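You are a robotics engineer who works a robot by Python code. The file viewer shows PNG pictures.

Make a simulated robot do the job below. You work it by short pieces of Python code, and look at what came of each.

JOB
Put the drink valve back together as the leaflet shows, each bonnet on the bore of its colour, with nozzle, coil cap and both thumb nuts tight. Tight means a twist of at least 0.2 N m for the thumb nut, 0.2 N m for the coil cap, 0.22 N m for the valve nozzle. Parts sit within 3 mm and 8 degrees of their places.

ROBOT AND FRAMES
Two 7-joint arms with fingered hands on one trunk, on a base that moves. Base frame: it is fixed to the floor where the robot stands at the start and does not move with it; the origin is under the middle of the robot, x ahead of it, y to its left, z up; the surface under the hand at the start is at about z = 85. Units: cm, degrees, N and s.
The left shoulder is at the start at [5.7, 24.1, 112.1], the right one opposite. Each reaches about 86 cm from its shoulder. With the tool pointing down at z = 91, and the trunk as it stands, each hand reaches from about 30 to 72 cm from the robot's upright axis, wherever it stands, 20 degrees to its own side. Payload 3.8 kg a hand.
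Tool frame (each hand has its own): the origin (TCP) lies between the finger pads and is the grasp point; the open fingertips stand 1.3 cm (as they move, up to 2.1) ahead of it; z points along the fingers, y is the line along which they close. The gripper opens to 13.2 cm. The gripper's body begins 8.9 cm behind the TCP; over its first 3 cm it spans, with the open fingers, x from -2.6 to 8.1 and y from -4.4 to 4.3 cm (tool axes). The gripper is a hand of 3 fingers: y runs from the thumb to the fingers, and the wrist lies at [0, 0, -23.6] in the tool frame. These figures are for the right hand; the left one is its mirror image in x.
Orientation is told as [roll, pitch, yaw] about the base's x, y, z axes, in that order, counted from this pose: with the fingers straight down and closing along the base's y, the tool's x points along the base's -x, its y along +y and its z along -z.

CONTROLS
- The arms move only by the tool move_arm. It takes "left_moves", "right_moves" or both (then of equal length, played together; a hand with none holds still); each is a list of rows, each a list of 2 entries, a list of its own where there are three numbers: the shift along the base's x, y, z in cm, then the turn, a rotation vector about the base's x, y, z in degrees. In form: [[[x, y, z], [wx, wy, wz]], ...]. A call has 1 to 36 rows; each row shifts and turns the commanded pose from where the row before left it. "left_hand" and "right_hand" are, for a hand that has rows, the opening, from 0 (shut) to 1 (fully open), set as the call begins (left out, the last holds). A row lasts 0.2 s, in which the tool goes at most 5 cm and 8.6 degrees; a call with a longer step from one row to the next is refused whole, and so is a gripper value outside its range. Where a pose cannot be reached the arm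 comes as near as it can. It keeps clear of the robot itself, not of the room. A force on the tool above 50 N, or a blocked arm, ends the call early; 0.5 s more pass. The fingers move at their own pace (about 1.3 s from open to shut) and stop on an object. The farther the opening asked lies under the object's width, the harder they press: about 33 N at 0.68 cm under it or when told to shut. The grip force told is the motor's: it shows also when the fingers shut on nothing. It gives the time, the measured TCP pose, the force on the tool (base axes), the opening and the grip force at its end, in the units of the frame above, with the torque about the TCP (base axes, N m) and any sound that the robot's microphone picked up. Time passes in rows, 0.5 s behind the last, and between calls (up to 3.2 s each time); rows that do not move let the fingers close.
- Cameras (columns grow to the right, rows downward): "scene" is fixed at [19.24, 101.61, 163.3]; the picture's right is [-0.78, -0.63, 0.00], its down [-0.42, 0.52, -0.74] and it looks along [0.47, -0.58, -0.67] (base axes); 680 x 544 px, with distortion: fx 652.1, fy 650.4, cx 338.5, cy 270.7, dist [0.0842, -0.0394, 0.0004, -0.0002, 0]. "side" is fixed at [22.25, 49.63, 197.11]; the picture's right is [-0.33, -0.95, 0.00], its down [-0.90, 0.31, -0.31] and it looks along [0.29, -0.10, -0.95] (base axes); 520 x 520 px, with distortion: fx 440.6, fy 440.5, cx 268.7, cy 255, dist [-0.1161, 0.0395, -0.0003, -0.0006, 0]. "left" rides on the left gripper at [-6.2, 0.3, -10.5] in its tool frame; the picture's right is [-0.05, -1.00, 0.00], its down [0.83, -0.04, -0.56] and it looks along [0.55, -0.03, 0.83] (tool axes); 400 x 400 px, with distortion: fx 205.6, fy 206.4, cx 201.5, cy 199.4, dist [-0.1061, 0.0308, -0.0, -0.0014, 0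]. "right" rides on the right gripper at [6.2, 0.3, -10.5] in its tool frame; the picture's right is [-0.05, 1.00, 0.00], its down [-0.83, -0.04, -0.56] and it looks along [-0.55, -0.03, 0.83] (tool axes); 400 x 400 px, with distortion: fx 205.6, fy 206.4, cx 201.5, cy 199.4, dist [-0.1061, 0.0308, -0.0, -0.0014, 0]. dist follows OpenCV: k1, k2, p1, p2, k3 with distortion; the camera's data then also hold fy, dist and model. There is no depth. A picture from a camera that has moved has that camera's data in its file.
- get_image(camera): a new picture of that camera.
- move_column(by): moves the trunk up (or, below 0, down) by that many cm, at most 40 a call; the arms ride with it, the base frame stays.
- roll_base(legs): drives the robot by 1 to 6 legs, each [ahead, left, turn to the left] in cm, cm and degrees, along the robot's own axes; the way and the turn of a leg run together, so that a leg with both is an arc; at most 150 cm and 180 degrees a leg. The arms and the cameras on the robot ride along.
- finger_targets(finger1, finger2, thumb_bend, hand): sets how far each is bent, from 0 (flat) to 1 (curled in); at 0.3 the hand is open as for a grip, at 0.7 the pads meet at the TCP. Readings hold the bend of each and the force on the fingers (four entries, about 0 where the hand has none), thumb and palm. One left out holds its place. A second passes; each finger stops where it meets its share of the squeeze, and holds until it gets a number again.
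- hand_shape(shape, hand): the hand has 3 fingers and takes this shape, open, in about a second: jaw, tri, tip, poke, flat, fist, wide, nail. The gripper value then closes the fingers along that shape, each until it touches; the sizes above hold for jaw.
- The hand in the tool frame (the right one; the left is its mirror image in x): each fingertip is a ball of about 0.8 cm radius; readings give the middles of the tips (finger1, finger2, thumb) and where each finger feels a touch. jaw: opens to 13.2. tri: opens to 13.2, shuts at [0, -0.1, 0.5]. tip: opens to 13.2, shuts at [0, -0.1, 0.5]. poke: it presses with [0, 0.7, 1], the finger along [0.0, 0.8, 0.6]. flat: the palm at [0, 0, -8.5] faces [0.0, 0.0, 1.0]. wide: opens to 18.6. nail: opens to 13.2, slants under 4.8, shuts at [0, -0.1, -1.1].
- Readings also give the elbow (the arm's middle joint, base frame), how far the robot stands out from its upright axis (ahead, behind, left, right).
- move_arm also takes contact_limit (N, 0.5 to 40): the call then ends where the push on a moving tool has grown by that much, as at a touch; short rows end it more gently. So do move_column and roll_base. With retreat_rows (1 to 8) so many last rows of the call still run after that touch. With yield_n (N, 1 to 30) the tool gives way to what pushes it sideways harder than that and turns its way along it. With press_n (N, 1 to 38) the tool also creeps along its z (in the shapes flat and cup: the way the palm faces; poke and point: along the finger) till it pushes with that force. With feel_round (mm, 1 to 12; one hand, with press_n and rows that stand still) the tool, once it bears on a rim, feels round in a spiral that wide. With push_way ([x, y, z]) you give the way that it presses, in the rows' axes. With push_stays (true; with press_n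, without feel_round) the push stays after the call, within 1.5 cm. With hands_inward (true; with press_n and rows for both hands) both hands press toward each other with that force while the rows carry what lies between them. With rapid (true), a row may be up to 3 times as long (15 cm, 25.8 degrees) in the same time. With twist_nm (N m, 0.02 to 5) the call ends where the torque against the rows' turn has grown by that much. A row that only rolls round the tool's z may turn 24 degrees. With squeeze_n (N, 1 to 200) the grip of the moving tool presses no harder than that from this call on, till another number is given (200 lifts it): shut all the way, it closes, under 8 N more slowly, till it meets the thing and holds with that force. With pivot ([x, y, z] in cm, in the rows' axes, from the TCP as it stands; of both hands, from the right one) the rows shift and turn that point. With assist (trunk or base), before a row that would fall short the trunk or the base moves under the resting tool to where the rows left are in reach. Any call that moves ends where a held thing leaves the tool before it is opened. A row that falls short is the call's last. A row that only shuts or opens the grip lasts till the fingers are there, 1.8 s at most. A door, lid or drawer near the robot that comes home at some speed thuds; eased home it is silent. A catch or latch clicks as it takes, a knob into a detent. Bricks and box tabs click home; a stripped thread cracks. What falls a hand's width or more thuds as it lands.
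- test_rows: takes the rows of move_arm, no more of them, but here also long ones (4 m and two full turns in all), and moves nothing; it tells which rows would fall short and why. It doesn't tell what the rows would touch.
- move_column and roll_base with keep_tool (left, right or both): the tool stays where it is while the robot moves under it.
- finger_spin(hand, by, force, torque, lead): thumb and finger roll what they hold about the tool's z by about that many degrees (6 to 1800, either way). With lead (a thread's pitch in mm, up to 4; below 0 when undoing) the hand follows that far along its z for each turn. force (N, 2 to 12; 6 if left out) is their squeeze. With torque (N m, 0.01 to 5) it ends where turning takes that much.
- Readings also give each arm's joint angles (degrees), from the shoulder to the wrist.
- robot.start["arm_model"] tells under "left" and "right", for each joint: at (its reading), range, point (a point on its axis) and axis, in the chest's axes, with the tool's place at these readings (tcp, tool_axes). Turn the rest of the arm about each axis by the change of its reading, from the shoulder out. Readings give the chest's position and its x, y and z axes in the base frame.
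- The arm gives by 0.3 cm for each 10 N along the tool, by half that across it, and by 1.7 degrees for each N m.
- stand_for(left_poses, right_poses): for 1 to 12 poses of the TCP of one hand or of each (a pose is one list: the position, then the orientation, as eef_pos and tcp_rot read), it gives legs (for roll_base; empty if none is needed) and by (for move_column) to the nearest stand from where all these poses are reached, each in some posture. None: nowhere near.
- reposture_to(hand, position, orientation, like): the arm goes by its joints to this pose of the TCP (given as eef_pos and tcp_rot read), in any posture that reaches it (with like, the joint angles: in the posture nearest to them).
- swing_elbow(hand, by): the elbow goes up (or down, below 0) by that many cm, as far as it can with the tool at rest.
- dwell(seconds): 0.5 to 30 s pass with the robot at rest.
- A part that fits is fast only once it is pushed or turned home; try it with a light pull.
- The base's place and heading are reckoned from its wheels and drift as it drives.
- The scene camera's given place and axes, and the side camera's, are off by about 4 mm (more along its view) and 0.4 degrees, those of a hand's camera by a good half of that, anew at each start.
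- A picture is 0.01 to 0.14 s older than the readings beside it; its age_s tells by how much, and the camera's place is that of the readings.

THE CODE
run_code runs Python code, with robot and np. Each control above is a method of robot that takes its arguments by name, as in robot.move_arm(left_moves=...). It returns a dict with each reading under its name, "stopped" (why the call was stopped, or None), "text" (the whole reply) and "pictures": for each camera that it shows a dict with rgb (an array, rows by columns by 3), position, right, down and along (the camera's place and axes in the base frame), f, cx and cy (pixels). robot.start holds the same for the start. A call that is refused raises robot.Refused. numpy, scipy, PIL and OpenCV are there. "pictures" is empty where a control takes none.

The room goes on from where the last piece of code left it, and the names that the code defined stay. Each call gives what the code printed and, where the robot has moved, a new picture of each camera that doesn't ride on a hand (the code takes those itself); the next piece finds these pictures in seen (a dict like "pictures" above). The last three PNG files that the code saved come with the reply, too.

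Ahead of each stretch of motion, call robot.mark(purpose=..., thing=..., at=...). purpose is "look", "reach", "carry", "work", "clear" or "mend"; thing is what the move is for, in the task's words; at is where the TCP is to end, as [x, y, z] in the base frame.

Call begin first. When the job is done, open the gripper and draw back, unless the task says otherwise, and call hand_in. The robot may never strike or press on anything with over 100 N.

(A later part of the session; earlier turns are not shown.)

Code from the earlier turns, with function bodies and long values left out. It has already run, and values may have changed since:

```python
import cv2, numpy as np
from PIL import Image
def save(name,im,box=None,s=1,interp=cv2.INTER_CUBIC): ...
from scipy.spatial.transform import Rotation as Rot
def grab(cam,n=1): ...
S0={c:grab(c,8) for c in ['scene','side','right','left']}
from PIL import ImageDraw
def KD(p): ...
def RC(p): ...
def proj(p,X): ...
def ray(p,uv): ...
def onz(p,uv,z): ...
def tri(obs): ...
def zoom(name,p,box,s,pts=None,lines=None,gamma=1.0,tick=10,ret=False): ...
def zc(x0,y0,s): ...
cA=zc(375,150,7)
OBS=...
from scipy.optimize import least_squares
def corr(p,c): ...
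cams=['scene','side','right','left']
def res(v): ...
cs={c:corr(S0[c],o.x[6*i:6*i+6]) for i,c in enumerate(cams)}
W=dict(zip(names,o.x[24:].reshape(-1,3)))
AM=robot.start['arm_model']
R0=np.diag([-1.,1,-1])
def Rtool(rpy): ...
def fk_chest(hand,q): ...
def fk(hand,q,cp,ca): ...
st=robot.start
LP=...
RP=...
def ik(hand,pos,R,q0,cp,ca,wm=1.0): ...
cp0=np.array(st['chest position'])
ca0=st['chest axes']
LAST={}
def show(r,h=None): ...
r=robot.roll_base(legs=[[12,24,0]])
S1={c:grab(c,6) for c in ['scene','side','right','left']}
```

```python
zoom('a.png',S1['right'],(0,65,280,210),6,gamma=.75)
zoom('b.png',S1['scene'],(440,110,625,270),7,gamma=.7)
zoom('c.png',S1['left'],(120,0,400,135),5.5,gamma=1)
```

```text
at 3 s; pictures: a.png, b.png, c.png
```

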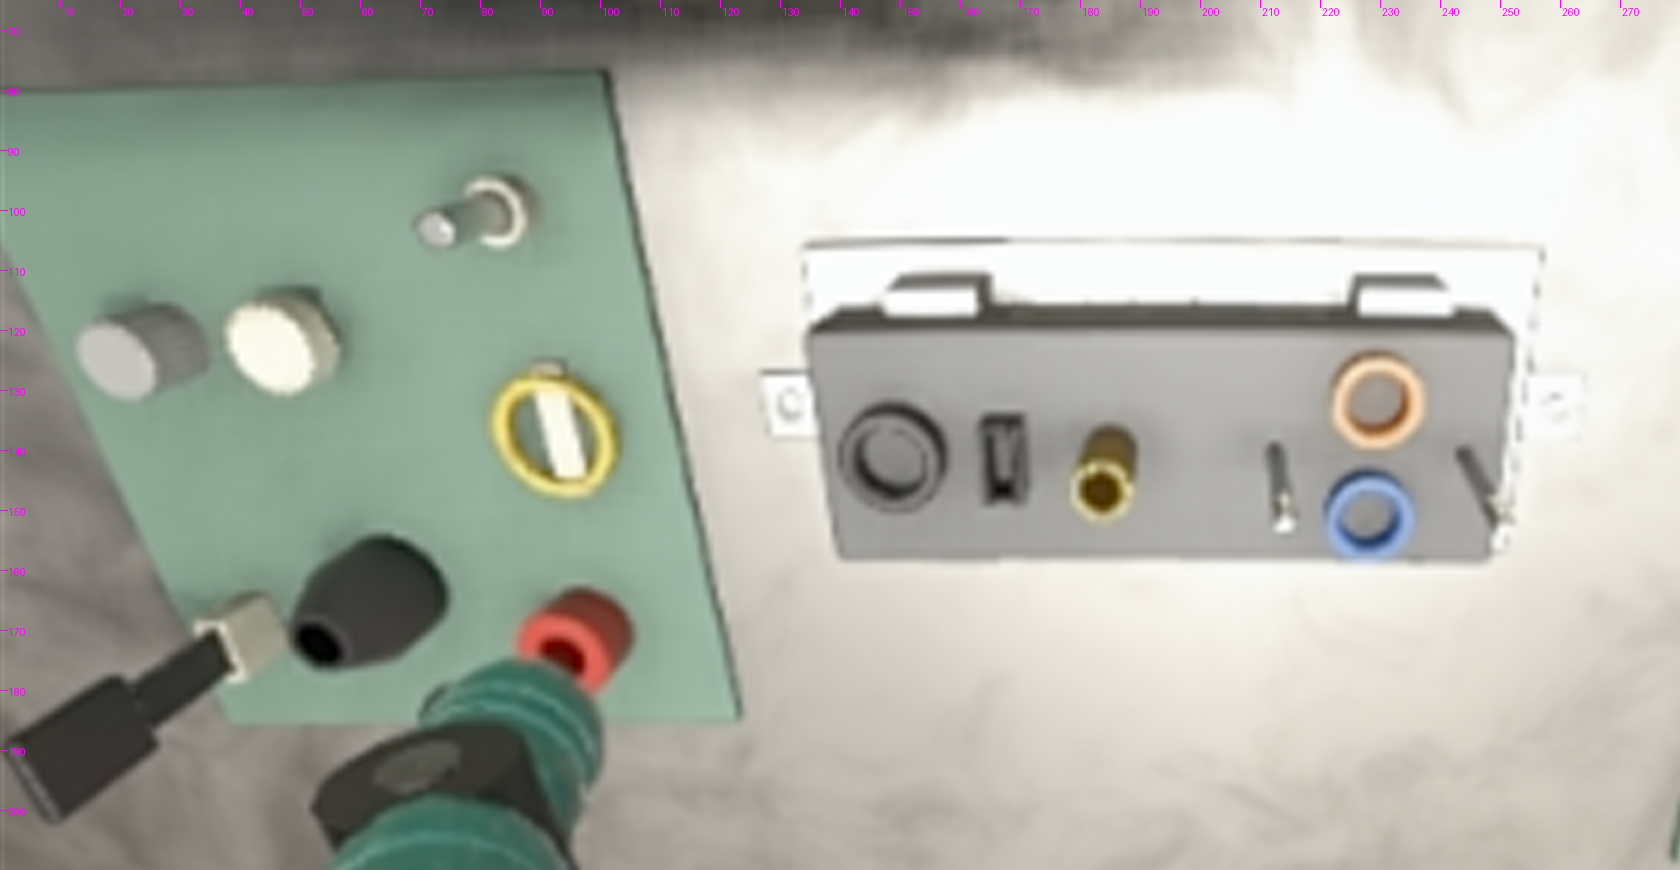

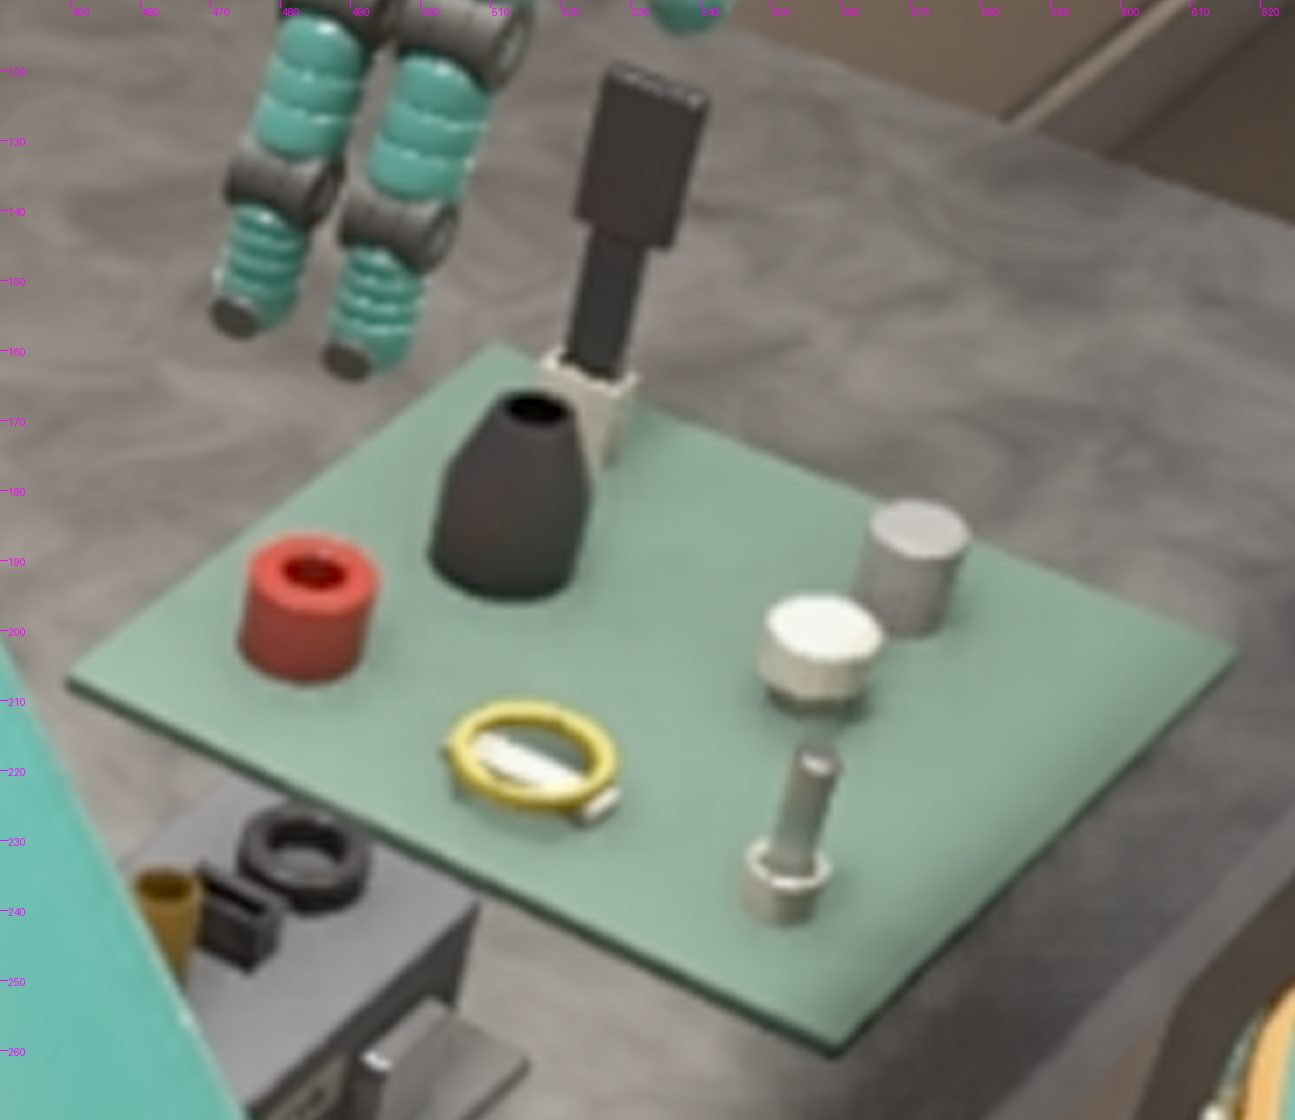

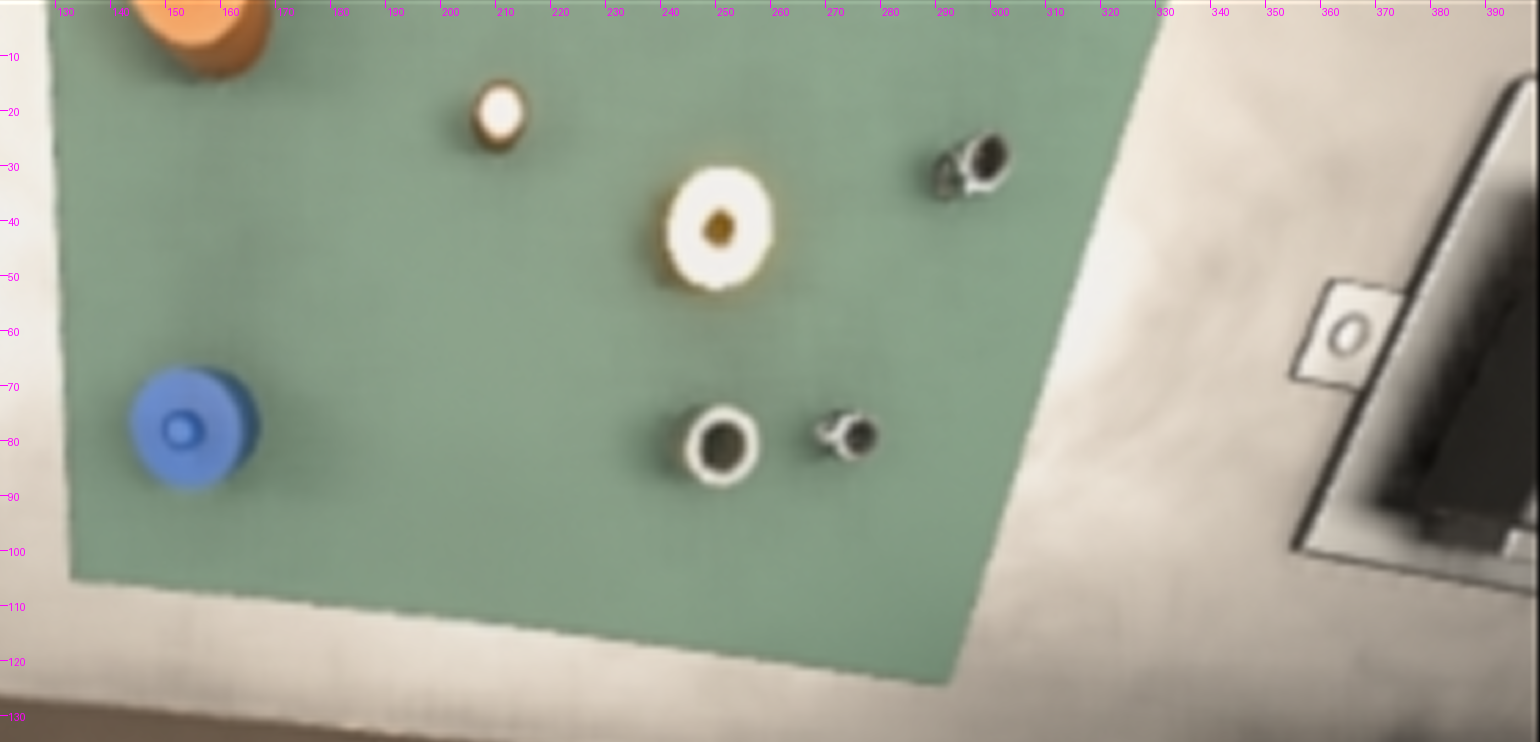

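```python
r1=zc(0,65,6); c1=zc(440,110,7); l1=zc(120,0,5.5)
VIEWS={'scene':dict(p=S0['scene'],cam='scene',stand=1),'side':dict(p=S0['side'],cam='side',stand=1),
 'right':dict(p=S0['right'],cam='right',stand=0),'left':dict(p=S0['left'],cam='left',stand=0),
 'r1':dict(p=S1['right'],cam='right',stand=1),'l1':dict(p=S1['left'],cam='left',stand=1)}
def add(view,d):
    for n,uv in d.items(): OBS.setdefault(n,{})[view]=tuple(uv)
add('r1',{'plunger':r1(436,228),'cap':r1(116,361),'diff':r1(270,348),'oring':r1(555,436),'nozzle':r1(319,644),'coil':r1(562,655),
 'boss':r1(891,460),'slot':r1(1002,466),'tube':r1(1102,491),'borange':r1(1378,404),'bblue':r1(1368,517),'studR':r1(1285,525),
 'bodyNR':r1(807,332),'bodyFR':r1(838,559),'bodyNL':r1(1515,337),'bodyFL':r1(1492,562),'mR_FL':r1(738,719),'mR_NL':r1(603,70),'screwR':r1(792,404),'screwL':r1(1555,404)})
add('scene',{'plunger':c1(819,761),'cap':c1(919,528),'diff':c1(823,628),'nozzle':c1(536,409),'lever':c1(661,80),'mR_NL':c1(834,1048),'screwL':cA(188,1228)})
add('l1',{'pistonB':l1(500,111),'nutB':l1(719,228),'springA':l1(988,158),'springB':l1(858,436),'sleeveB':l1(722,446),'blue':l1(186,428),'mL_NL':l1(69,579),'mL_NR':l1(947,685),'screwL':l1(1349,334)})
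del OBS['bodyNL']['side']
# nominal mount (camera in tool frame)
def mount(h):
    p=S0[h]; R,C=RC(p); return None
MN={'right':(np.array([[-0.0516,0.9987,0],[-0.8310,-0.0429,-0.5546],[-0.5539,-0.0286,0.8321]]),np.array([6.2,0.3,-10.5])),
    'left':(np.array([[-0.0516,-0.9987,0],[0.8310,-0.0429,-0.5546],[0.5539,-0.0286,0.8321]]),np.array([-6.2,0.3,-10.5]))}
for h in MN:
    u,s,vt=np.linalg.svd(MN[h][0]); MN[h]=(u@vt,MN[h][1])
def toolpose(p,h):
    R,C=RC(p.get('raw',p)); Rm,tm=MN[h]; Rt=R.T@Rm; return C-Rt@tm,Rt
def rpy(Rt): return Rot.from_matrix(Rt@R0.T).as_euler('xyz',degrees=True)
for h in MN:
    for S,rr in((S0,st),(S1,r)):
        t,Rt=toolpose(S[h],h); pf,Rf,_=fk(h,rr[h+'_joint angles'],np.array(rr['chest position']),rr['chest axes'])
        print(h,t,rpy(Rt),'read',rr[h+'_eef_pos'],rr[h+'_tcp_rot'],'fk',pf,rpy(Rf))
CAL={c:np.zeros(6) for c in cams}; CAL['base0']=np.zeros(3)
def calcam(p,cam,CAL=None,stand=1,d=None):
    CAL=CAL or globals()['CAL']; raw=p.get('raw',p)
    if cam in('scene','side'): q=corr(raw,CAL[cam]); q['raw']=raw; return q
    t,Rt=toolpose(raw,cam); Rm,tm=MN[cam]; c=CAL[cam]
    if d is not None: t=t+d[:3]; Rt=Rot.from_rotvec(np.radians(d[3:])).as_matrix()@Rt
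    if stand==0:
        b=CAL['base0']; Rz=Rot.from_euler('z',b[2],degrees=True).as_matrix(); t=Rz@t+[b[0],b[1],0]; Rt=Rz@Rt
    R=Rm@Rot.from_rotvec(np.radians(c[3:])).as_matrix().T@Rt.T
    q=dict(raw); q['raw']=raw; q['right'],q['down'],q['along']=R; q['position']=t+Rt@(tm+c[:3]); q['tcp']=t; q['Rt']=Rt; return q
EXTRA=[]
def BA(verbose=True):
    global W
    names=[n for n in OBS if len(OBS[n])>=2]; vs=list(VIEWS); hv=[v for v in vs if VIEWS[v]['cam'] in MN]
    X0=np.array([W[n] if n in W else tri([(calcam(VIEWS[v]['p'],VIEWS[v]['cam'],stand=VIEWS[v]['stand']),uv) for v,uv in OBS[n].items()])[0] for n in names])
    idx={v:[i for i,n in enumerate(names) if v in OBS[n]] for v in vs}
    uvs={v:np.array([OBS[names[i]][v] for i in idx[v]]) for v in vs}
    n0=27+6*len(hv)
    def unp(x):
        C={c:x[6*i:6*i+6] for i,c in enumerate(cams)}; C['base0']=x[24:27]
        D={v:x[27+6*i:33+6*i] for i,v in enumerate(hv)}
        return C,D,x[n0:].reshape(-1,3)
    def res(x):
        C,D,X=unp(x); r=[]
        for v in vs:
            if not idx[v]: continue
            V=VIEWS[v]; q=calcam(V['p'],V['cam'],C,V['stand'],D.get(v))
            r.append(((proj(q,X[idx[v]])-uvs[v])/V.get('sig',.3)).ravel())
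        for i,c in enumerate(cams):
            k=1 if i<2 else .55; r+=[C[c][:3]/(.35*k),C[c][3:]/(.3*k)]
        r.append(C['base0']/[.4,.4,.3])
        for v in hv: r.append(D[v]/[.015,.015,.015,.03,.03,.03])
        zs=np.array([X[i,2] for i,n in enumerate(names) if n[:2] in('mR','mL')]); r.append((zs-zs.mean())/.03)
        Wd=dict(zip(names,X))
        for f in EXTRA: r.append(np.atleast_1d(f(Wd,C)))
        return np.concatenate(r)
    x0=np.r_[np.concatenate([CAL[c] for c in cams]),CAL['base0'],np.zeros(6*len(hv)),X0.ravel()]
    o=least_squares(res,x0,loss='soft_l1',max_nfev=25)
    C,D,X=unp(o.x); CAL.update({k:v.copy() for k,v in C.items()}); W.update(dict(zip(names,X)))
    sd=np.sqrt(np.diag(np.linalg.inv(o.jac.T@o.jac)))
    for i,c in enumerate(cams): print(c,CAL[c],'sd',sd[6*i:6*i+6].round(2))
    print('base0',CAL['base0'],'cost',o.cost,len(o.fun))
    if verbose:
        for i,n in enumerate(names):
            if verbose is True or n in verbose:
                print(n.ljust(8),W[n].round(2),'sd',sd[n0+3*i:n0+3*i+3].round(2),{v:np.round(proj(calcam(VIEWS[v]['p'],VIEWS[v]['cam'],None,VIEWS[v]['stand'],D.get(v)),W[n])[0]-uv,1).tolist() for v,uv in OBS[n].items() if np.abs(proj(calcam(VIEWS[v]['p'],VIEWS[v]['cam'],None,VIEWS[v]['stand'],D.get(v)),W[n])[0]-uv).max()>.45})
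BA()
```

```text
right [ 37.004   2.759 118.772] [-0.006 -0.02  -0.002] read [37.03, 2.61, 118.85] [0.0, 0.0, 0.0] fk [ 37.081   2.695 118.807] [-0.065 -0.03   0.084]
right [ 49.249  26.434 118.906] [-0.037 -0.054 -0.18 ] read [49.25, 26.51, 118.79] [-0.1, 0.0, -0.2] fk [ 49.389  26.546 118.858] [-0.07  -0.017 -0.081]
left [ 34.93   39.349 110.989] [ 0.051 -0.003  0.001] read [35.01, 39.37, 110.9] [0.0, 0.1, -0.1] fk [ 35.01   39.304 110.923] [ 0.051  0.011 -0.082]
left [ 47.227  63.168 110.911] [ 0.045  0.012 -0.182] read [47.42, 63.16, 110.81] [0.0, 0.1, -0.3] fk [ 47.423  63.161 110.972] [ 0.046  0.024 -0.246]
scene [-0.024  0.152  0.215  0.037  0.406 -0.185] sd [0.23 0.27 0.27 0.12 0.16 0.13]
side [ 0.073  0.097 -0.03   0.306 -0.171 -0.001] sd [0.27 0.27 0.27 0.14 0.17 0.13]
right [-0.095  0.001  0.108 -0.153 -0.171  0.009] sd [0.18 0.17 0.2  0.14 0.19 0.13]
left [ 0.254  0.162  0.463  0.009  0.092 -0.304] sd [0.23 0.18 0.24 0.15 0.19 0.16]
base0 [ 0.222 -0.24   0.003] cost 43.99579388481549 323
coil     [62.4   1.33 88.41] sd [0.27 0.27 0.34] {}
oring    [54.52  3.01 86.81] sd [0.25 0.26 0.35] {}
nozzle   [60.09 -6.16 90.9 ] sd [0.27 0.3  0.34] {}
diff     [50.34 -5.22 88.24] sd [0.25 0.29 0.34] {}
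cap      [ 50.17 -10.66  88.65] sd [0.26 0.31 0.35] {}
plunger  [47.02  3.41 90.49] sd [0.23 0.25 0.32] {}
lever    [ 61.03 -12.37  98.16] sd [0.28 0.33 0.33] {}
boss     [54.85 16.26 91.68] sd [0.23 0.22 0.32] {}
slot     [54.98 19.73 92.33] sd [0.23 0.23 0.34] {'right': [0.8, 0.3], 'r1': [-0.6, -0.3]}
tube     [55.24 23.08 94.62] sd [0.22 0.2  0.3 ] {}
bblue    [57.55 31.16 91.9 ] sd [0.23 0.18 0.31] {}
borange  [53.87 31.39 91.97] sd [0.22 0.18 0.31] {}
studR    [55.6  28.23 96.95] sd [0.22 0.18 0.3 ] {}
studL    [55.92 34.29 96.98] sd [0.22 0.19 0.31] {}
bodyFL   [59.55 35.41 90.81] sd [0.23 0.18 0.32] {'side': [-0.6, -0.1], 'r1': [-0.2, -0.6]}
bodyNL   [52.31 35.75 90.57] sd [0.22 0.18 0.31] {}
bodyNR   [51.   14.12 90.59] sd [0.23 0.22 0.33] {}
bodyFR   [58.14 13.8  91.23] sd [0.25 0.23 0.36] {'right': [-0.1, 0.5]}
mR_FL    [67.13  6.16 85.47] sd [0.28 0.27 0.33] {'right': [-0.7, -0.3], 'r1': [0.5, 0.1]}
mR_NL    [43.39  7.56 85.46] sd [0.23 0.25 0.33] {}
screwR   [54.47 11.29 85.44] sd [0.25 0.24 0.37] {}
mL_FR    [76.58 45.73 85.47] sd [0.29 0.19 0.33] {}
mL_FL    [78.08 72.61 85.46] sd [0.3  0.21 0.33] {}
mL_NL    [47.25 74.43 85.48] sd [0.22 0.19 0.33] {'l1': [0.7, -0.1]}
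mL_NR    [45.71 47.57 85.45] sd [0.21 0.17 0.33] {}
nutA     [71.51 50.8  87.26] sd [0.27 0.19 0.36] {}
nutB     [56.73 57.1  87.3 ] sd [0.23 0.17 0.34] {}
spacerA  [63.88 50.84 90.23] sd [0.25 0.18 0.34] {}
spacerB  [64.24 57.05 90.28] sd [0.25 0.18 0.34] {}
springA  [58.65 50.9  87.63] sd [0.23 0.18 0.34] {}
springB  [52.41 52.77 87.83] sd [0.22 0.17 0.33] {}
pistonA  [64.55 61.54 87.52] sd [0.26 0.19 0.35] {}
pistonB  [58.66 62.67 87.56] sd [0.23 0.18 0.34] {}
sleeveA  [68.33 69.19 88.51] sd [0.27 0.2  0.35] {}
sleeveB  [51.89 56.5  88.54] sd [0.22 0.17 0.33] {}
orange   [60.65 69.57 89.14] sd [0.25 0.19 0.35] {}
blue     [51.58 70.06 89.21] sd [0.22 0.18 0.32] {}
plH1     [72.33 62.7  87.05] sd [0.28 0.19 0.36] {}
plH2     [71.91 56.73 87.11] sd [0.28 0.19 0.36] {}
plH3     [73.9  59.59 87.12] sd [0.29 0.2  0.37] {}
plH4     [70.24 59.83 87.1 ] sd [0.27 0.19 0.36] {}
plC1     [75.13 63.78 87.1 ] sd [0.29 0.2  0.37] {}
plC2     [74.73 55.29 87.02] sd [0.29 0.19 0.36] {}
plC3     [69.05 55.64 87.01] sd [0.27 0.19 0.36] {}
plC4     [69.49 64.08 87.13] sd [0.28 0.2  0.37] {}
screwL   [56.14 38.6  85.32] sd [0.23 0.18 0.33] {}
at 3 s; pictures: none, as the robot has not moved
```

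```python
robot.mark(purpose='reach',thing='plunger',at=[47.0,3.4,89.9])
r=robot.hand_shape(shape='tip',hand='right'); show(r,'right')
p=grab('right',3); save('a.png',p['rgb'],None,2); print(toolpose(p,'right')[0])
```

```text
time_s: 4.0
right_eef_pos: [49.24, 26.51, 118.8]
right_tcp_rot: [-0.1, 0.0, -0.2]
right_contact_force: [-0.2, 0.1, -0.5]
right_torque: [-0.01, -0.02, -0.01]
right_width: 13.19
right_grasp_force: 0.1
right_shape: tip
right_bend: [0.3, 0.3, 0.3]
right_finger forces: [0.0, 0.0, 0.1, 0.0, 0.0, 0.0]
right_fingertips: [[1.16, 7.36, 0.47], [-1.14, 7.43, 0.52], [-0.01, -7.49, 0.36]]
right_joint angles: [139.3, 39.4, -66.3, 88.5, 122.8, -106.1, -2.1]
right_elbow: [45.52, -1.34, 132.92]
[ 49.24   26.434 118.917]
at 4 s; pictures: scene, side, a.png
```

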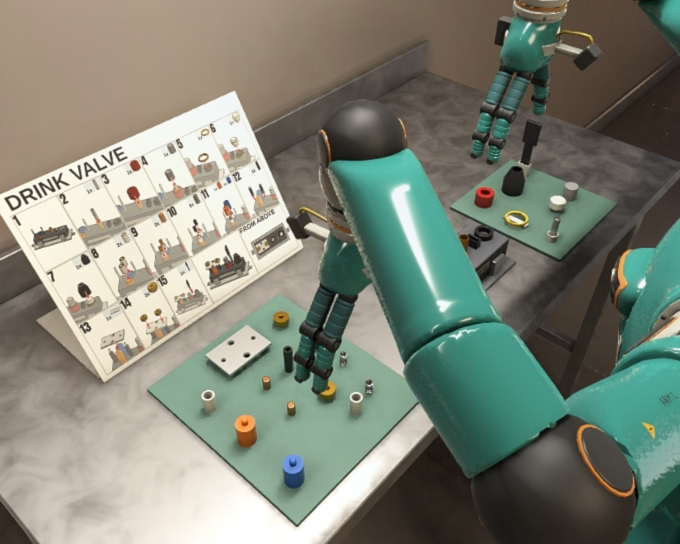

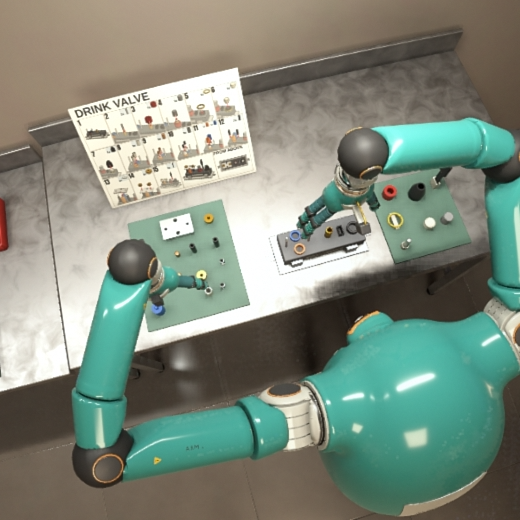

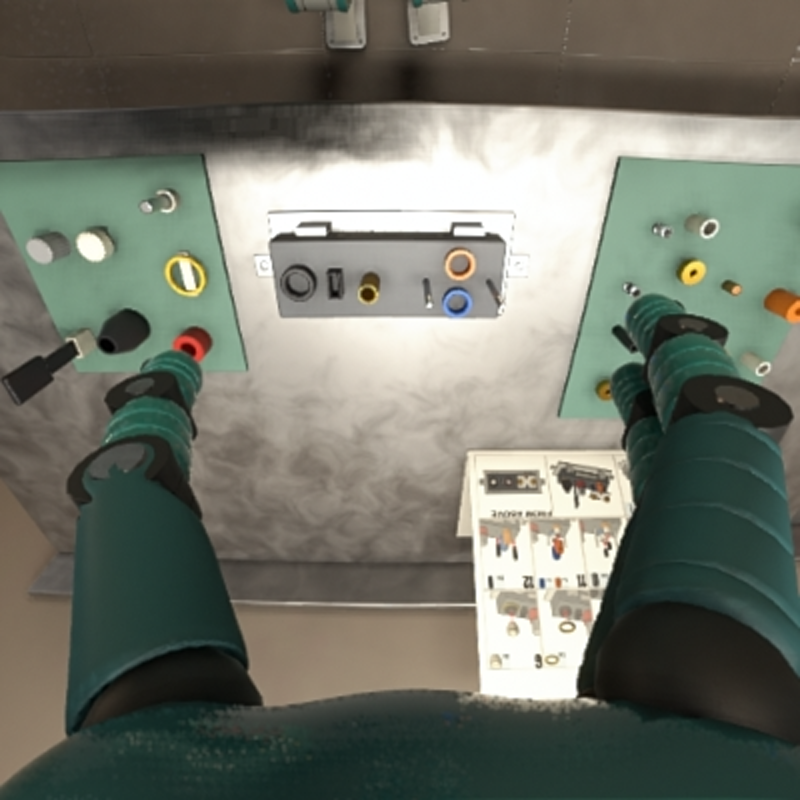

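```python
CMD={'right':[np.array([49.28,26.50,118.85]),Rtool([0,0,-0.17])],'left':[np.array([47.35,63.16,110.92]),Rtool([0,0,-0.17])]}
def curve(pts,rad=3.0):
    pts=[np.array(p,float) for p in pts]; out=[pts[0]]
    for i in range(1,len(pts)-1):
        a,b,c=pts[i-1],pts[i],pts[i+1]; la,lc=np.linalg.norm(b-a),np.linalg.norm(c-b)
        if la<1e-6 or lc<1e-6: out.append(b); continue
        ra=min(rad,la*(1 if i==1 else .5)); rc=min(rad,lc*(1 if i==len(pts)-2 else .5))
        p0=b+(a-b)/la*ra; p2=b+(c-b)/lc*rc
        for t in np.linspace(0,1,15): out.append((1-t)**2*p0+2*t*(1-t)*b+t*t*p2)
    out.append(pts[-1]); out=np.array(out); s=np.r_[0,np.cumsum(np.linalg.norm(np.diff(out,axis=0),axis=1))]
    return out,s
def plan(h,pts,yaw=None,v=3.5,n=None,rad=3.0,turn=(0,1),rp=(0,0),dyaw=None):
    p0,Ra=CMD[h]; out,s=curve([p0]+list(pts),rad); L=s[-1]
    if dyaw is not None: rv=np.array([0,0,dyaw*1.])
    elif yaw is None: rv=np.zeros(3)
    else: rv=np.degrees(Rot.from_matrix(Rtool([rp[0],rp[1],yaw])@Ra.T).as_rotvec())
    for N in ([n] if n else range(1,37)):
        w=np.minimum(np.minimum(np.arange(N)+1,N-np.arange(N)-.3)/2.5,1) if N>2 else np.ones(N)
        u=np.r_[0,np.cumsum(w)]/w.sum()
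        Pp=np.stack([np.interp(u*L,s,out[:,k]) for k in range(3)],1) if L>1e-6 else np.tile(p0,(N+1,1))
        f=np.clip((u-turn[0])/(turn[1]-turn[0]),0,1)
        d=np.diff(Pp,axis=0); dr=np.diff(f)[:,None]*rv
        if np.linalg.norm(d,axis=1).max()<=v and np.linalg.norm(dr,axis=1).max()<=8.4: break
    return [[a.tolist(),b.tolist()] for a,b in zip(d,dr)]
def apply(h,rows):
    for a,b in rows:
        CMD[h][0]=CMD[h][0]+a; CMD[h][1]=Rot.from_rotvec(np.radians(b)).as_matrix()@CMD[h][1]
CH=[np.array(LAST['chest position']),np.array(LAST['chest axes'])]
def brief(r,h):
    LAST.update({k:v for k,v in r.items() if k!='pictures'})
    pf,Rf,_=fk(h,r[h+'_joint angles'],*CH)
    print(h,'t',r['time_s'],'pos',r[h+'_eef_pos'],r[h+'_tcp_rot'],'cmd',CMD[h][0].round(2),rpy(CMD[h][1]).round(1),'fk',pf.round(2))
    print('  F',r[h+'_contact_force'],'T',r[h+'_torque'],'w',r[h+'_width'],'g',r[h+'_grasp_force'],'ff',r[h+'_finger forces'],'tips',r[h+'_fingertips'])
    print('  q',r[h+'_joint angles'],'chest',r['chest position'],'stopped',r['stopped'])
    known=('time_s','left_','right_','trunk travel','robot x','stands out','chest ')
    for l in r['text'].split('\n'):
        if not l.startswith(known) or ('touch' in l or 'mean' in l): print('  >',l)
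def run(h,rows,op=None,**kw):
    a={h+'_moves':rows}
    if op is not None: a[h+'_hand']=float(np.clip(op/13.2,0,1))
    r=robot.move_arm(**a,**kw); apply(h,rows); brief(r,h); return r
Z=[[0,0,0],[0,0,0]]
rr=plan('right',[[48,8,103],[47.02,3.41,95.5]],yaw=-3.2,rad=8)
rl=plan('left',[[66,68,104]],yaw=45,n=len(rr))
print(len(rr)); print(robot.test_rows(left_moves=rl,right_moves=rr)['text'])
```

```text
12
every row is in reach
left fingertips at the last pose, as now bent (base frame): [[61.6, 74.1, 103.5], [59.9, 72.4, 103.5], [71.3, 62.7, 103.6]]
right fingertips at the last pose, as now bent (base frame): [[46.3, 10.9, 95.0], [48.7, 10.7, 95.0], [46.6, -4.1, 95.1]]
at 4 s; pictures: scene, side
```

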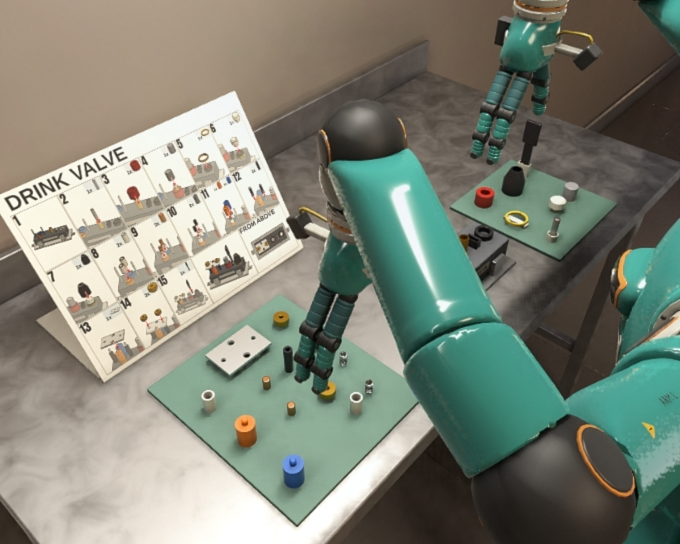

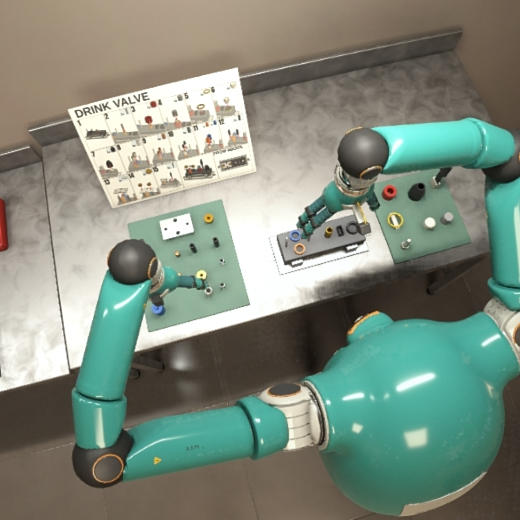

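```python
robot.mark(purpose='reach',thing='plunger',at=[47.0,3.4,95.5])
r=robot.move_arm(left_moves=rl,right_moves=rr,right_hand=3.0/13.2); apply('left',rl); apply('right',rr); brief(r,'right'); brief(r,'left')
S2={c:grab(c,6) for c in ['scene','side','right','left']}
for h in MN: t,Rt=toolpose(S2[h],h); print(h,t,rpy(Rt))
save('a.png',np.hstack([S2['left']['rgb'],S2['right']['rgb']]),None,2)
zoom('b.png',S2['scene'],(500,60,680,270),5,gamma=.8)
```

```text
right t 6.9 pos [46.95, 3.5, 95.4] [0.1, -0.1, -3.3] cmd [47.02  3.41 95.5 ] [ 0.   0.  -3.2] fk [47.06  3.52 95.41]
  F [-0.2, 0.9, -0.2] T [-0.01, 0.02, 0.02] w 2.88 g 0.2 ff [0.0, 0.0, 0.0, 0.0, 0.0, 0.0] tips [[1.18, 2.28, 0.51], [-1.15, 2.16, 0.46], [-0.03, -2.44, 0.46]]
  q [109.2, 82.9, -77.0, 136.6, 103.0, -82.9, -9.3] chest [14.62, 23.95, 112.9] stopped None
  > left joints allow a turn about the tool's z of: [130.0, -210.0]
  > right joints allow a turn about the tool's z of: [180.0, -160.0]
left t 6.9 pos [65.98, 67.86, 103.9] [0.3, 0.2, 45.1] cmd [ 66.  68. 104.] [ 0.  0. 45.] fk [ 66.11  67.96 103.94]
  F [-0.9, 0.1, 0.3] T [0.0, -0.01, 0.02] w 13.18 g 0.1 ff [0.0, 0.1, 0.0, 0.0, 0.1, 0.0] tips [[-1.17, 7.41, 0.47], [1.17, 7.35, 0.51], [-0.01, -7.47, 0.41]]
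  q [-36.1, 143.8, 42.6, 61.4, -47.6, 83.9, -42.3] chest [14.62, 23.95, 112.9] stopped None
  > left joints allow a turn about the tool's z of: [130.0, -210.0]
  > right joints allow a turn about the tool's z of: [180.0, -160.0]
right [46.944  3.528 95.412] [ 0.166 -0.214 -3.245]
left [ 66.015  67.99  104.088] [ 0.307  0.182 45.128]
at 7 s; pictures: scene, side, a.png, b.png
```

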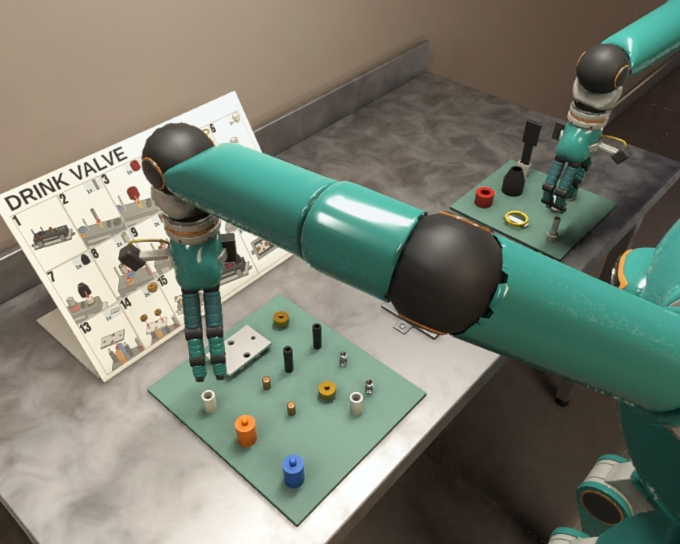

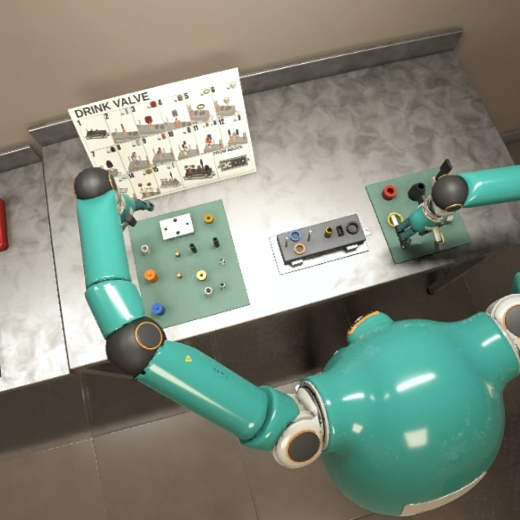

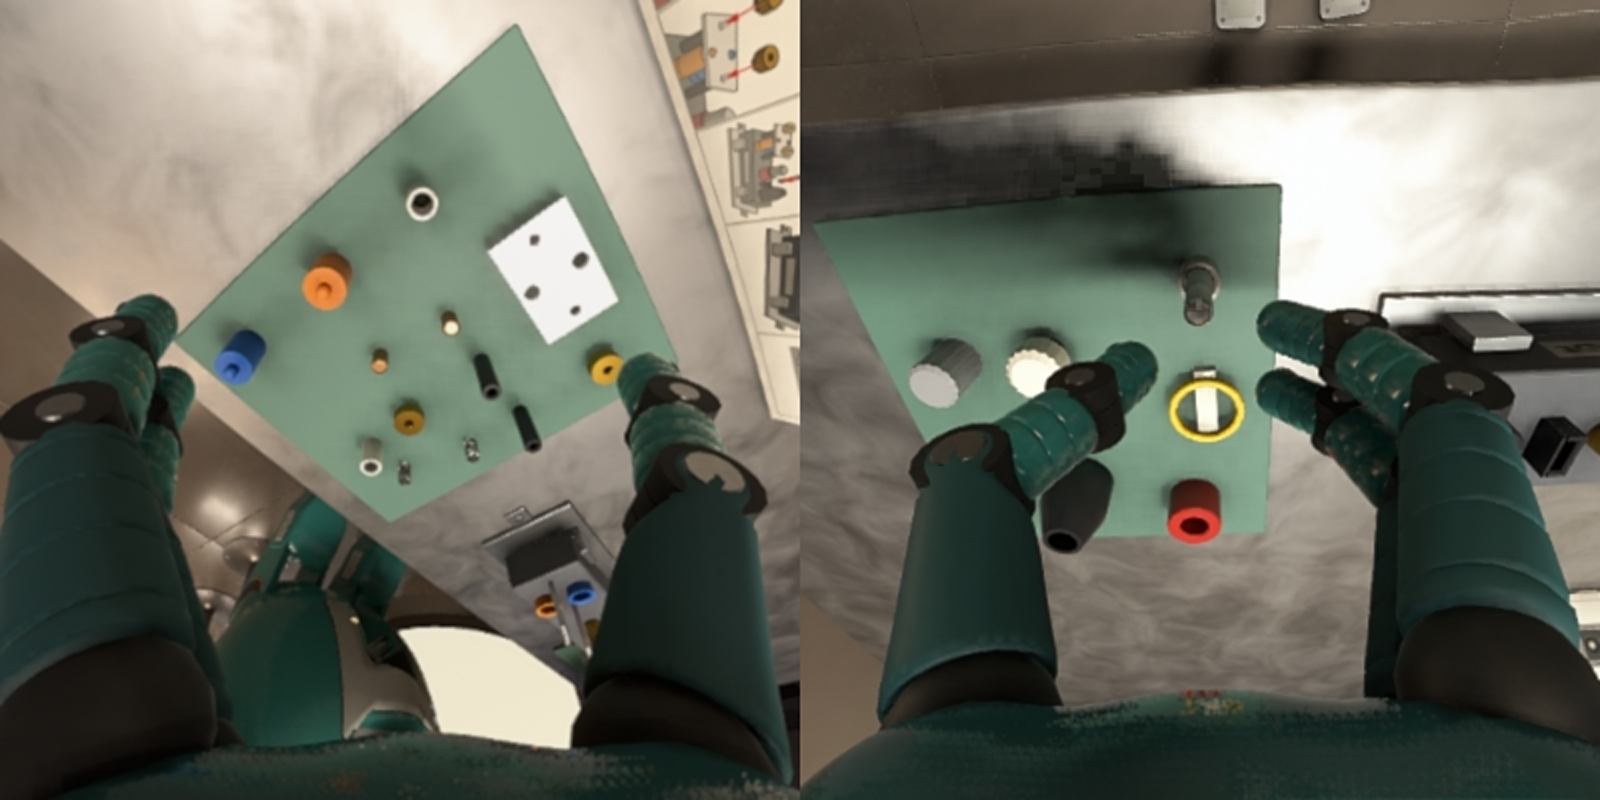

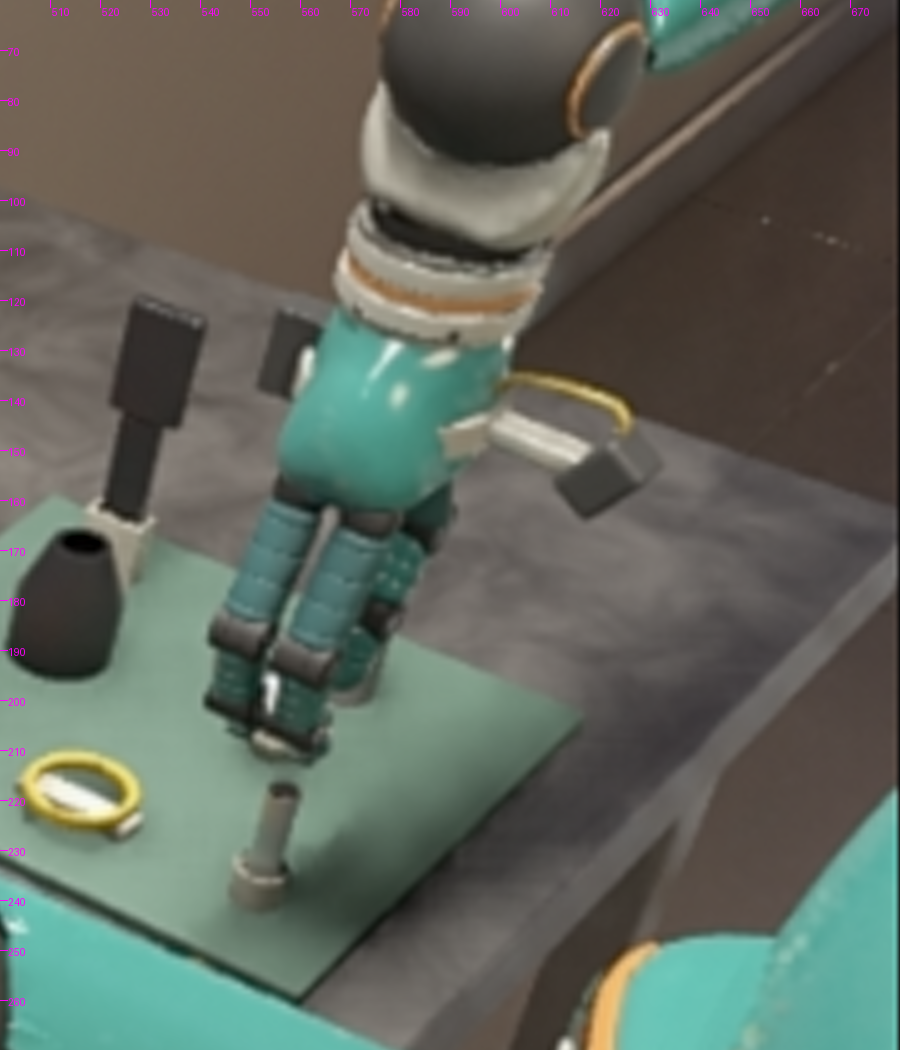

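```python
from scipy.ndimage import map_coordinates, gaussian_filter
from scipy.optimize import minimize
def samp(p,X,im=None):
    uv=proj(p,X.reshape(-1,3)); im=p['f32'] if im is None else im
    o=np.stack([map_coordinates(im[...,c],[uv[:,1],uv[:,0]],order=3,mode='nearest') for c in range(3)],-1)
    return o.reshape(X.shape[:-1]+(3,))
def ortho(p,c,half=2.2,px=360,circ=(),gamma=None,label='',cross=True):
    g=np.linspace(half,-half,px); X=np.stack(np.broadcast_arrays(c[0]+g[:,None],c[1]+g[None,:],c[2]),-1)
    uv=proj(p,X.reshape(-1,3)).reshape(px,px,2).astype(np.float32)
    im=cv2.remap(p['f32'],uv[...,0],uv[...,1],cv2.INTER_CUBIC); im=np.clip(im/255,1e-4,1)
    if gamma is None: gamma=float(np.clip(np.log(.45)/np.log(np.median(im[px//4:-px//4,px//4:-px//4])+1e-3),.4,1.3))
    I=Image.fromarray((im**gamma*255).astype(np.uint8)); d=ImageDraw.Draw(I); k=(px-1)/(2*half)
    f=lambda x,y:((half-(y-c[1]))*k,(half-(x-c[0]))*k)
    for cc in circ:
        x,y,r=cc[:3]; a,b=f(x,y); col=cc[3] if len(cc)>3 else (255,0,255)
        for t in range(0,360,20): d.arc([a-r*k,b-r*k,a+r*k,b+r*k],t,t+9,fill=col)
        d.line([a-3,b,a+3,b],fill=col); d.line([a,b-3,a,b+3],fill=col)
    for t in np.arange(-4,4.01,.5):
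        a=(half+t)*k; L=9 if abs(t)<1e-6 else 4
        d.line([a,px-1,a,px-1-L],fill=(255,255,0)); d.line([0,a,L,a],fill=(255,255,0))
    d.text((4,2),label+' %.2f %.2f %.2f'%tuple(c),fill=(255,255,0)); return np.array(I)
def tile(name,ims,cols=4):
    h=max(i.shape[0] for i in ims); w=max(i.shape[1] for i in ims); cols=min(cols,len(ims)); rows=-(-len(ims)//cols)
    o=np.zeros((rows*(h+3),cols*(w+3),3),np.uint8)
    for k,i in enumerate(ims): a,b=divmod(k,cols); o[a*(h+3):a*(h+3)+i.shape[0],b*(w+3):b*(w+3)+i.shape[1]]=i
    Image.fromarray(o).save(name)
def fitc(p,c,rs,arcs=None,search=.35,free=True,dr=.12):
    """horizontal concentric circles at height c[2]; arcs: (a0,a1) in deg about the direction away from the camera"""
    c=np.array(c,float); half=max(rs)+search+.6; px=int(half*2*50)+1
    g=np.linspace(-half,half,px); k=(px-1)/(2*half)
    X=np.stack(np.broadcast_arrays(c[0]+g[:,None],c[1]+g[None,:],c[2]),-1)
    uv=proj(p,X.reshape(-1,3)).reshape(px,px,2).astype(np.float32)
    im=np.sqrt(np.clip(cv2.remap(p['f32'],uv[...,0],uv[...,1],cv2.INTER_CUBIC),0,None))
    gx=np.stack([gaussian_filter(im[...,i],1.5,order=(1,0)) for i in range(3)],-1); gy=np.stack([gaussian_filter(im[...,i],1.5,order=(0,1)) for i in range(3)],-1)
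    a0=np.arctan2(*(c-p['position'])[[1,0]]); arcs=arcs or [(-180,180)]*len(rs)
    A=[a0+np.radians(np.concatenate([np.arange(a[i],a[i+1],6) for i in range(0,len(a),2)])) for a in arcs]
    def score(v):
        s=0
        for r,a in zip(v[2:],A):
            ii=[(v[0]+r*np.cos(a)+half)*k,(v[1]+r*np.sin(a)+half)*k]
            G=np.stack([map_coordinates(gx[...,i],ii,order=1)*np.cos(a)+map_coordinates(gy[...,i],ii,order=1)*np.sin(a) for i in range(3)],-1)
            s+=np.sqrt(np.linalg.norm(G,axis=1)).sum()
        return -s
    gs=np.arange(-search,search+.01,.05); b=min(((score([x,y,*rs]),x,y) for x in gs for y in gs))
    if free:
        x0=np.r_[b[1],b[2],rs]; o=minimize(lambda v:score(v)+1e3*np.sum(np.clip(np.abs(v[2:]-rs)-dr,0,None)**2),x0,method='Nelder-Mead',options=dict(xatol=.002,fatol=1e-4,initial_simplex=np.vstack([x0,x0+.03*np.eye(len(x0))]))).x
    else:
        x0=np.array(b[1:]); o=np.r_[minimize(lambda v:score([*v,*rs]),x0,method='Nelder-Mead',options=dict(xatol=.002,fatol=1e-4,initial_simplex=np.vstack([x0,x0+.03*np.eye(2)]))).x,rs]
    return c+[o[0],o[1],0],o[2:]
RAD={'plunger':[.55],'coil':[.95,1.7],'oring':[1.6,2.0],'cap':[1.35],'diff':[1.55],'nozzle':[.85,1.15],'boss':[1.1,1.6],'tube':[.65,.85],'bblue':[.95,1.4],'borange':[.95,1.4],
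'sleeveA':[.6,.9],'sleeveB':[.6,.9],'orange':[1.4],'blue':[1.4],'pistonA':[.5],'pistonB':[.5],'spacerA':[.38,.62],'spacerB':[.38,.62],'nutA':[.35,1.25],'nutB':[.35,1.25],'plH1':[.38],'plH2':[.38],'plH3':[.5],'plH4':[.5],'springA':[.38,.55],'springB':[.38,.55]}
def measure(view,names,name='a.png',addobs=True,cols=5,px=260,**kw):
    V=VIEWS[view]; p=calcam(V['p'],V['cam'],stand=V['stand']); ims=[]
    for n in names:
        c,rs=fitc(p,W[n],RAD[n],**kw); print(n,c.round(2),'d',(c-W[n])[:2].round(2),'r',rs.round(2))
        ims.append(ortho(p,W[n],max(max(rs)+.7,1.3),px,[(c[0],c[1],r) for r in rs],label=n))
        if addobs: add(view,{n:proj(p,c)[0]})
    tile(name,ims,cols)
VIEWS['r2']=dict(p=S2['right'],cam='right',stand=1); VIEWS['l2']=dict(p=S2['left'],cam='left',stand=1)
measure('r2',['plunger','coil','oring','cap','diff','nozzle'],'a.png',cols=6)
measure('l2',['sleeveA','sleeveB','orange','blue','pistonA','pistonB','spacerA','spacerB','nutA','nutB','plH1','plH2','plH3','plH4','springA','springB'],'b.png',cols=6,search=.6)
```

```text
plunger [47.02  3.3  90.49] d [ 0.  -0.1] r [0.53]
coil [62.3   1.29 88.41] d [-0.1  -0.04] r [0.83 1.76]
oring [54.26  2.94 86.81] d [-0.26 -0.07] r [1.6  1.88]
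cap [ 50.01 -10.63  88.65] d [-0.16  0.03] r [1.29]
diff [50.23 -5.28 88.24] d [-0.11 -0.07] r [1.45]
nozzle [59.82 -6.16 90.9 ] d [-0.27  0.01] r [0.76 1.17]
sleeveA [68.23 69.16 88.51] d [-0.1  -0.03] r [0.59 0.92]
sleeveB [51.75 56.45 88.54] d [-0.14 -0.05] r [0.52 0.97]
orange [60.49 69.55 89.14] d [-0.16 -0.02] r [1.38]
blue [51.46 70.04 89.21] d [-0.12 -0.02] r [1.35]
pistonA [64.46 61.57 87.52] d [-0.08  0.04] r [0.49]
pistonB [59.3  63.31 87.56] d [0.63 0.64] r [0.5]
spacerA [63.78 50.75 90.23] d [-0.1  -0.09] r [0.38 0.65]
spacerB [64.19 57.06 90.28] d [-0.06  0.01] r [0.24 0.64]
nutA [71.42 50.81 87.26] d [-0.09  0.01] r [0.28 1.23]
nutB [56.68 57.1  87.3 ] d [-0.05  0.  ] r [0.26 1.24]
plH1 [72.21 62.65 87.05] d [-0.12 -0.05] r [0.29]
plH2 [71.83 56.69 87.11] d [-0.09 -0.04] r [0.29]
plH3 [73.86 59.6  87.12] d [-0.05  0.  ] r [0.47]
plH4 [70.17 59.77 87.1 ] d [-0.06 -0.06] r [0.47]
springA [58.42 50.75 87.63] d [-0.23 -0.14] r [0.42 0.43]
springB [52.24 52.8  87.83] d [-0.16  0.03] r [0.43 0.43]
at 7 s; pictures: a.png, b.png
```

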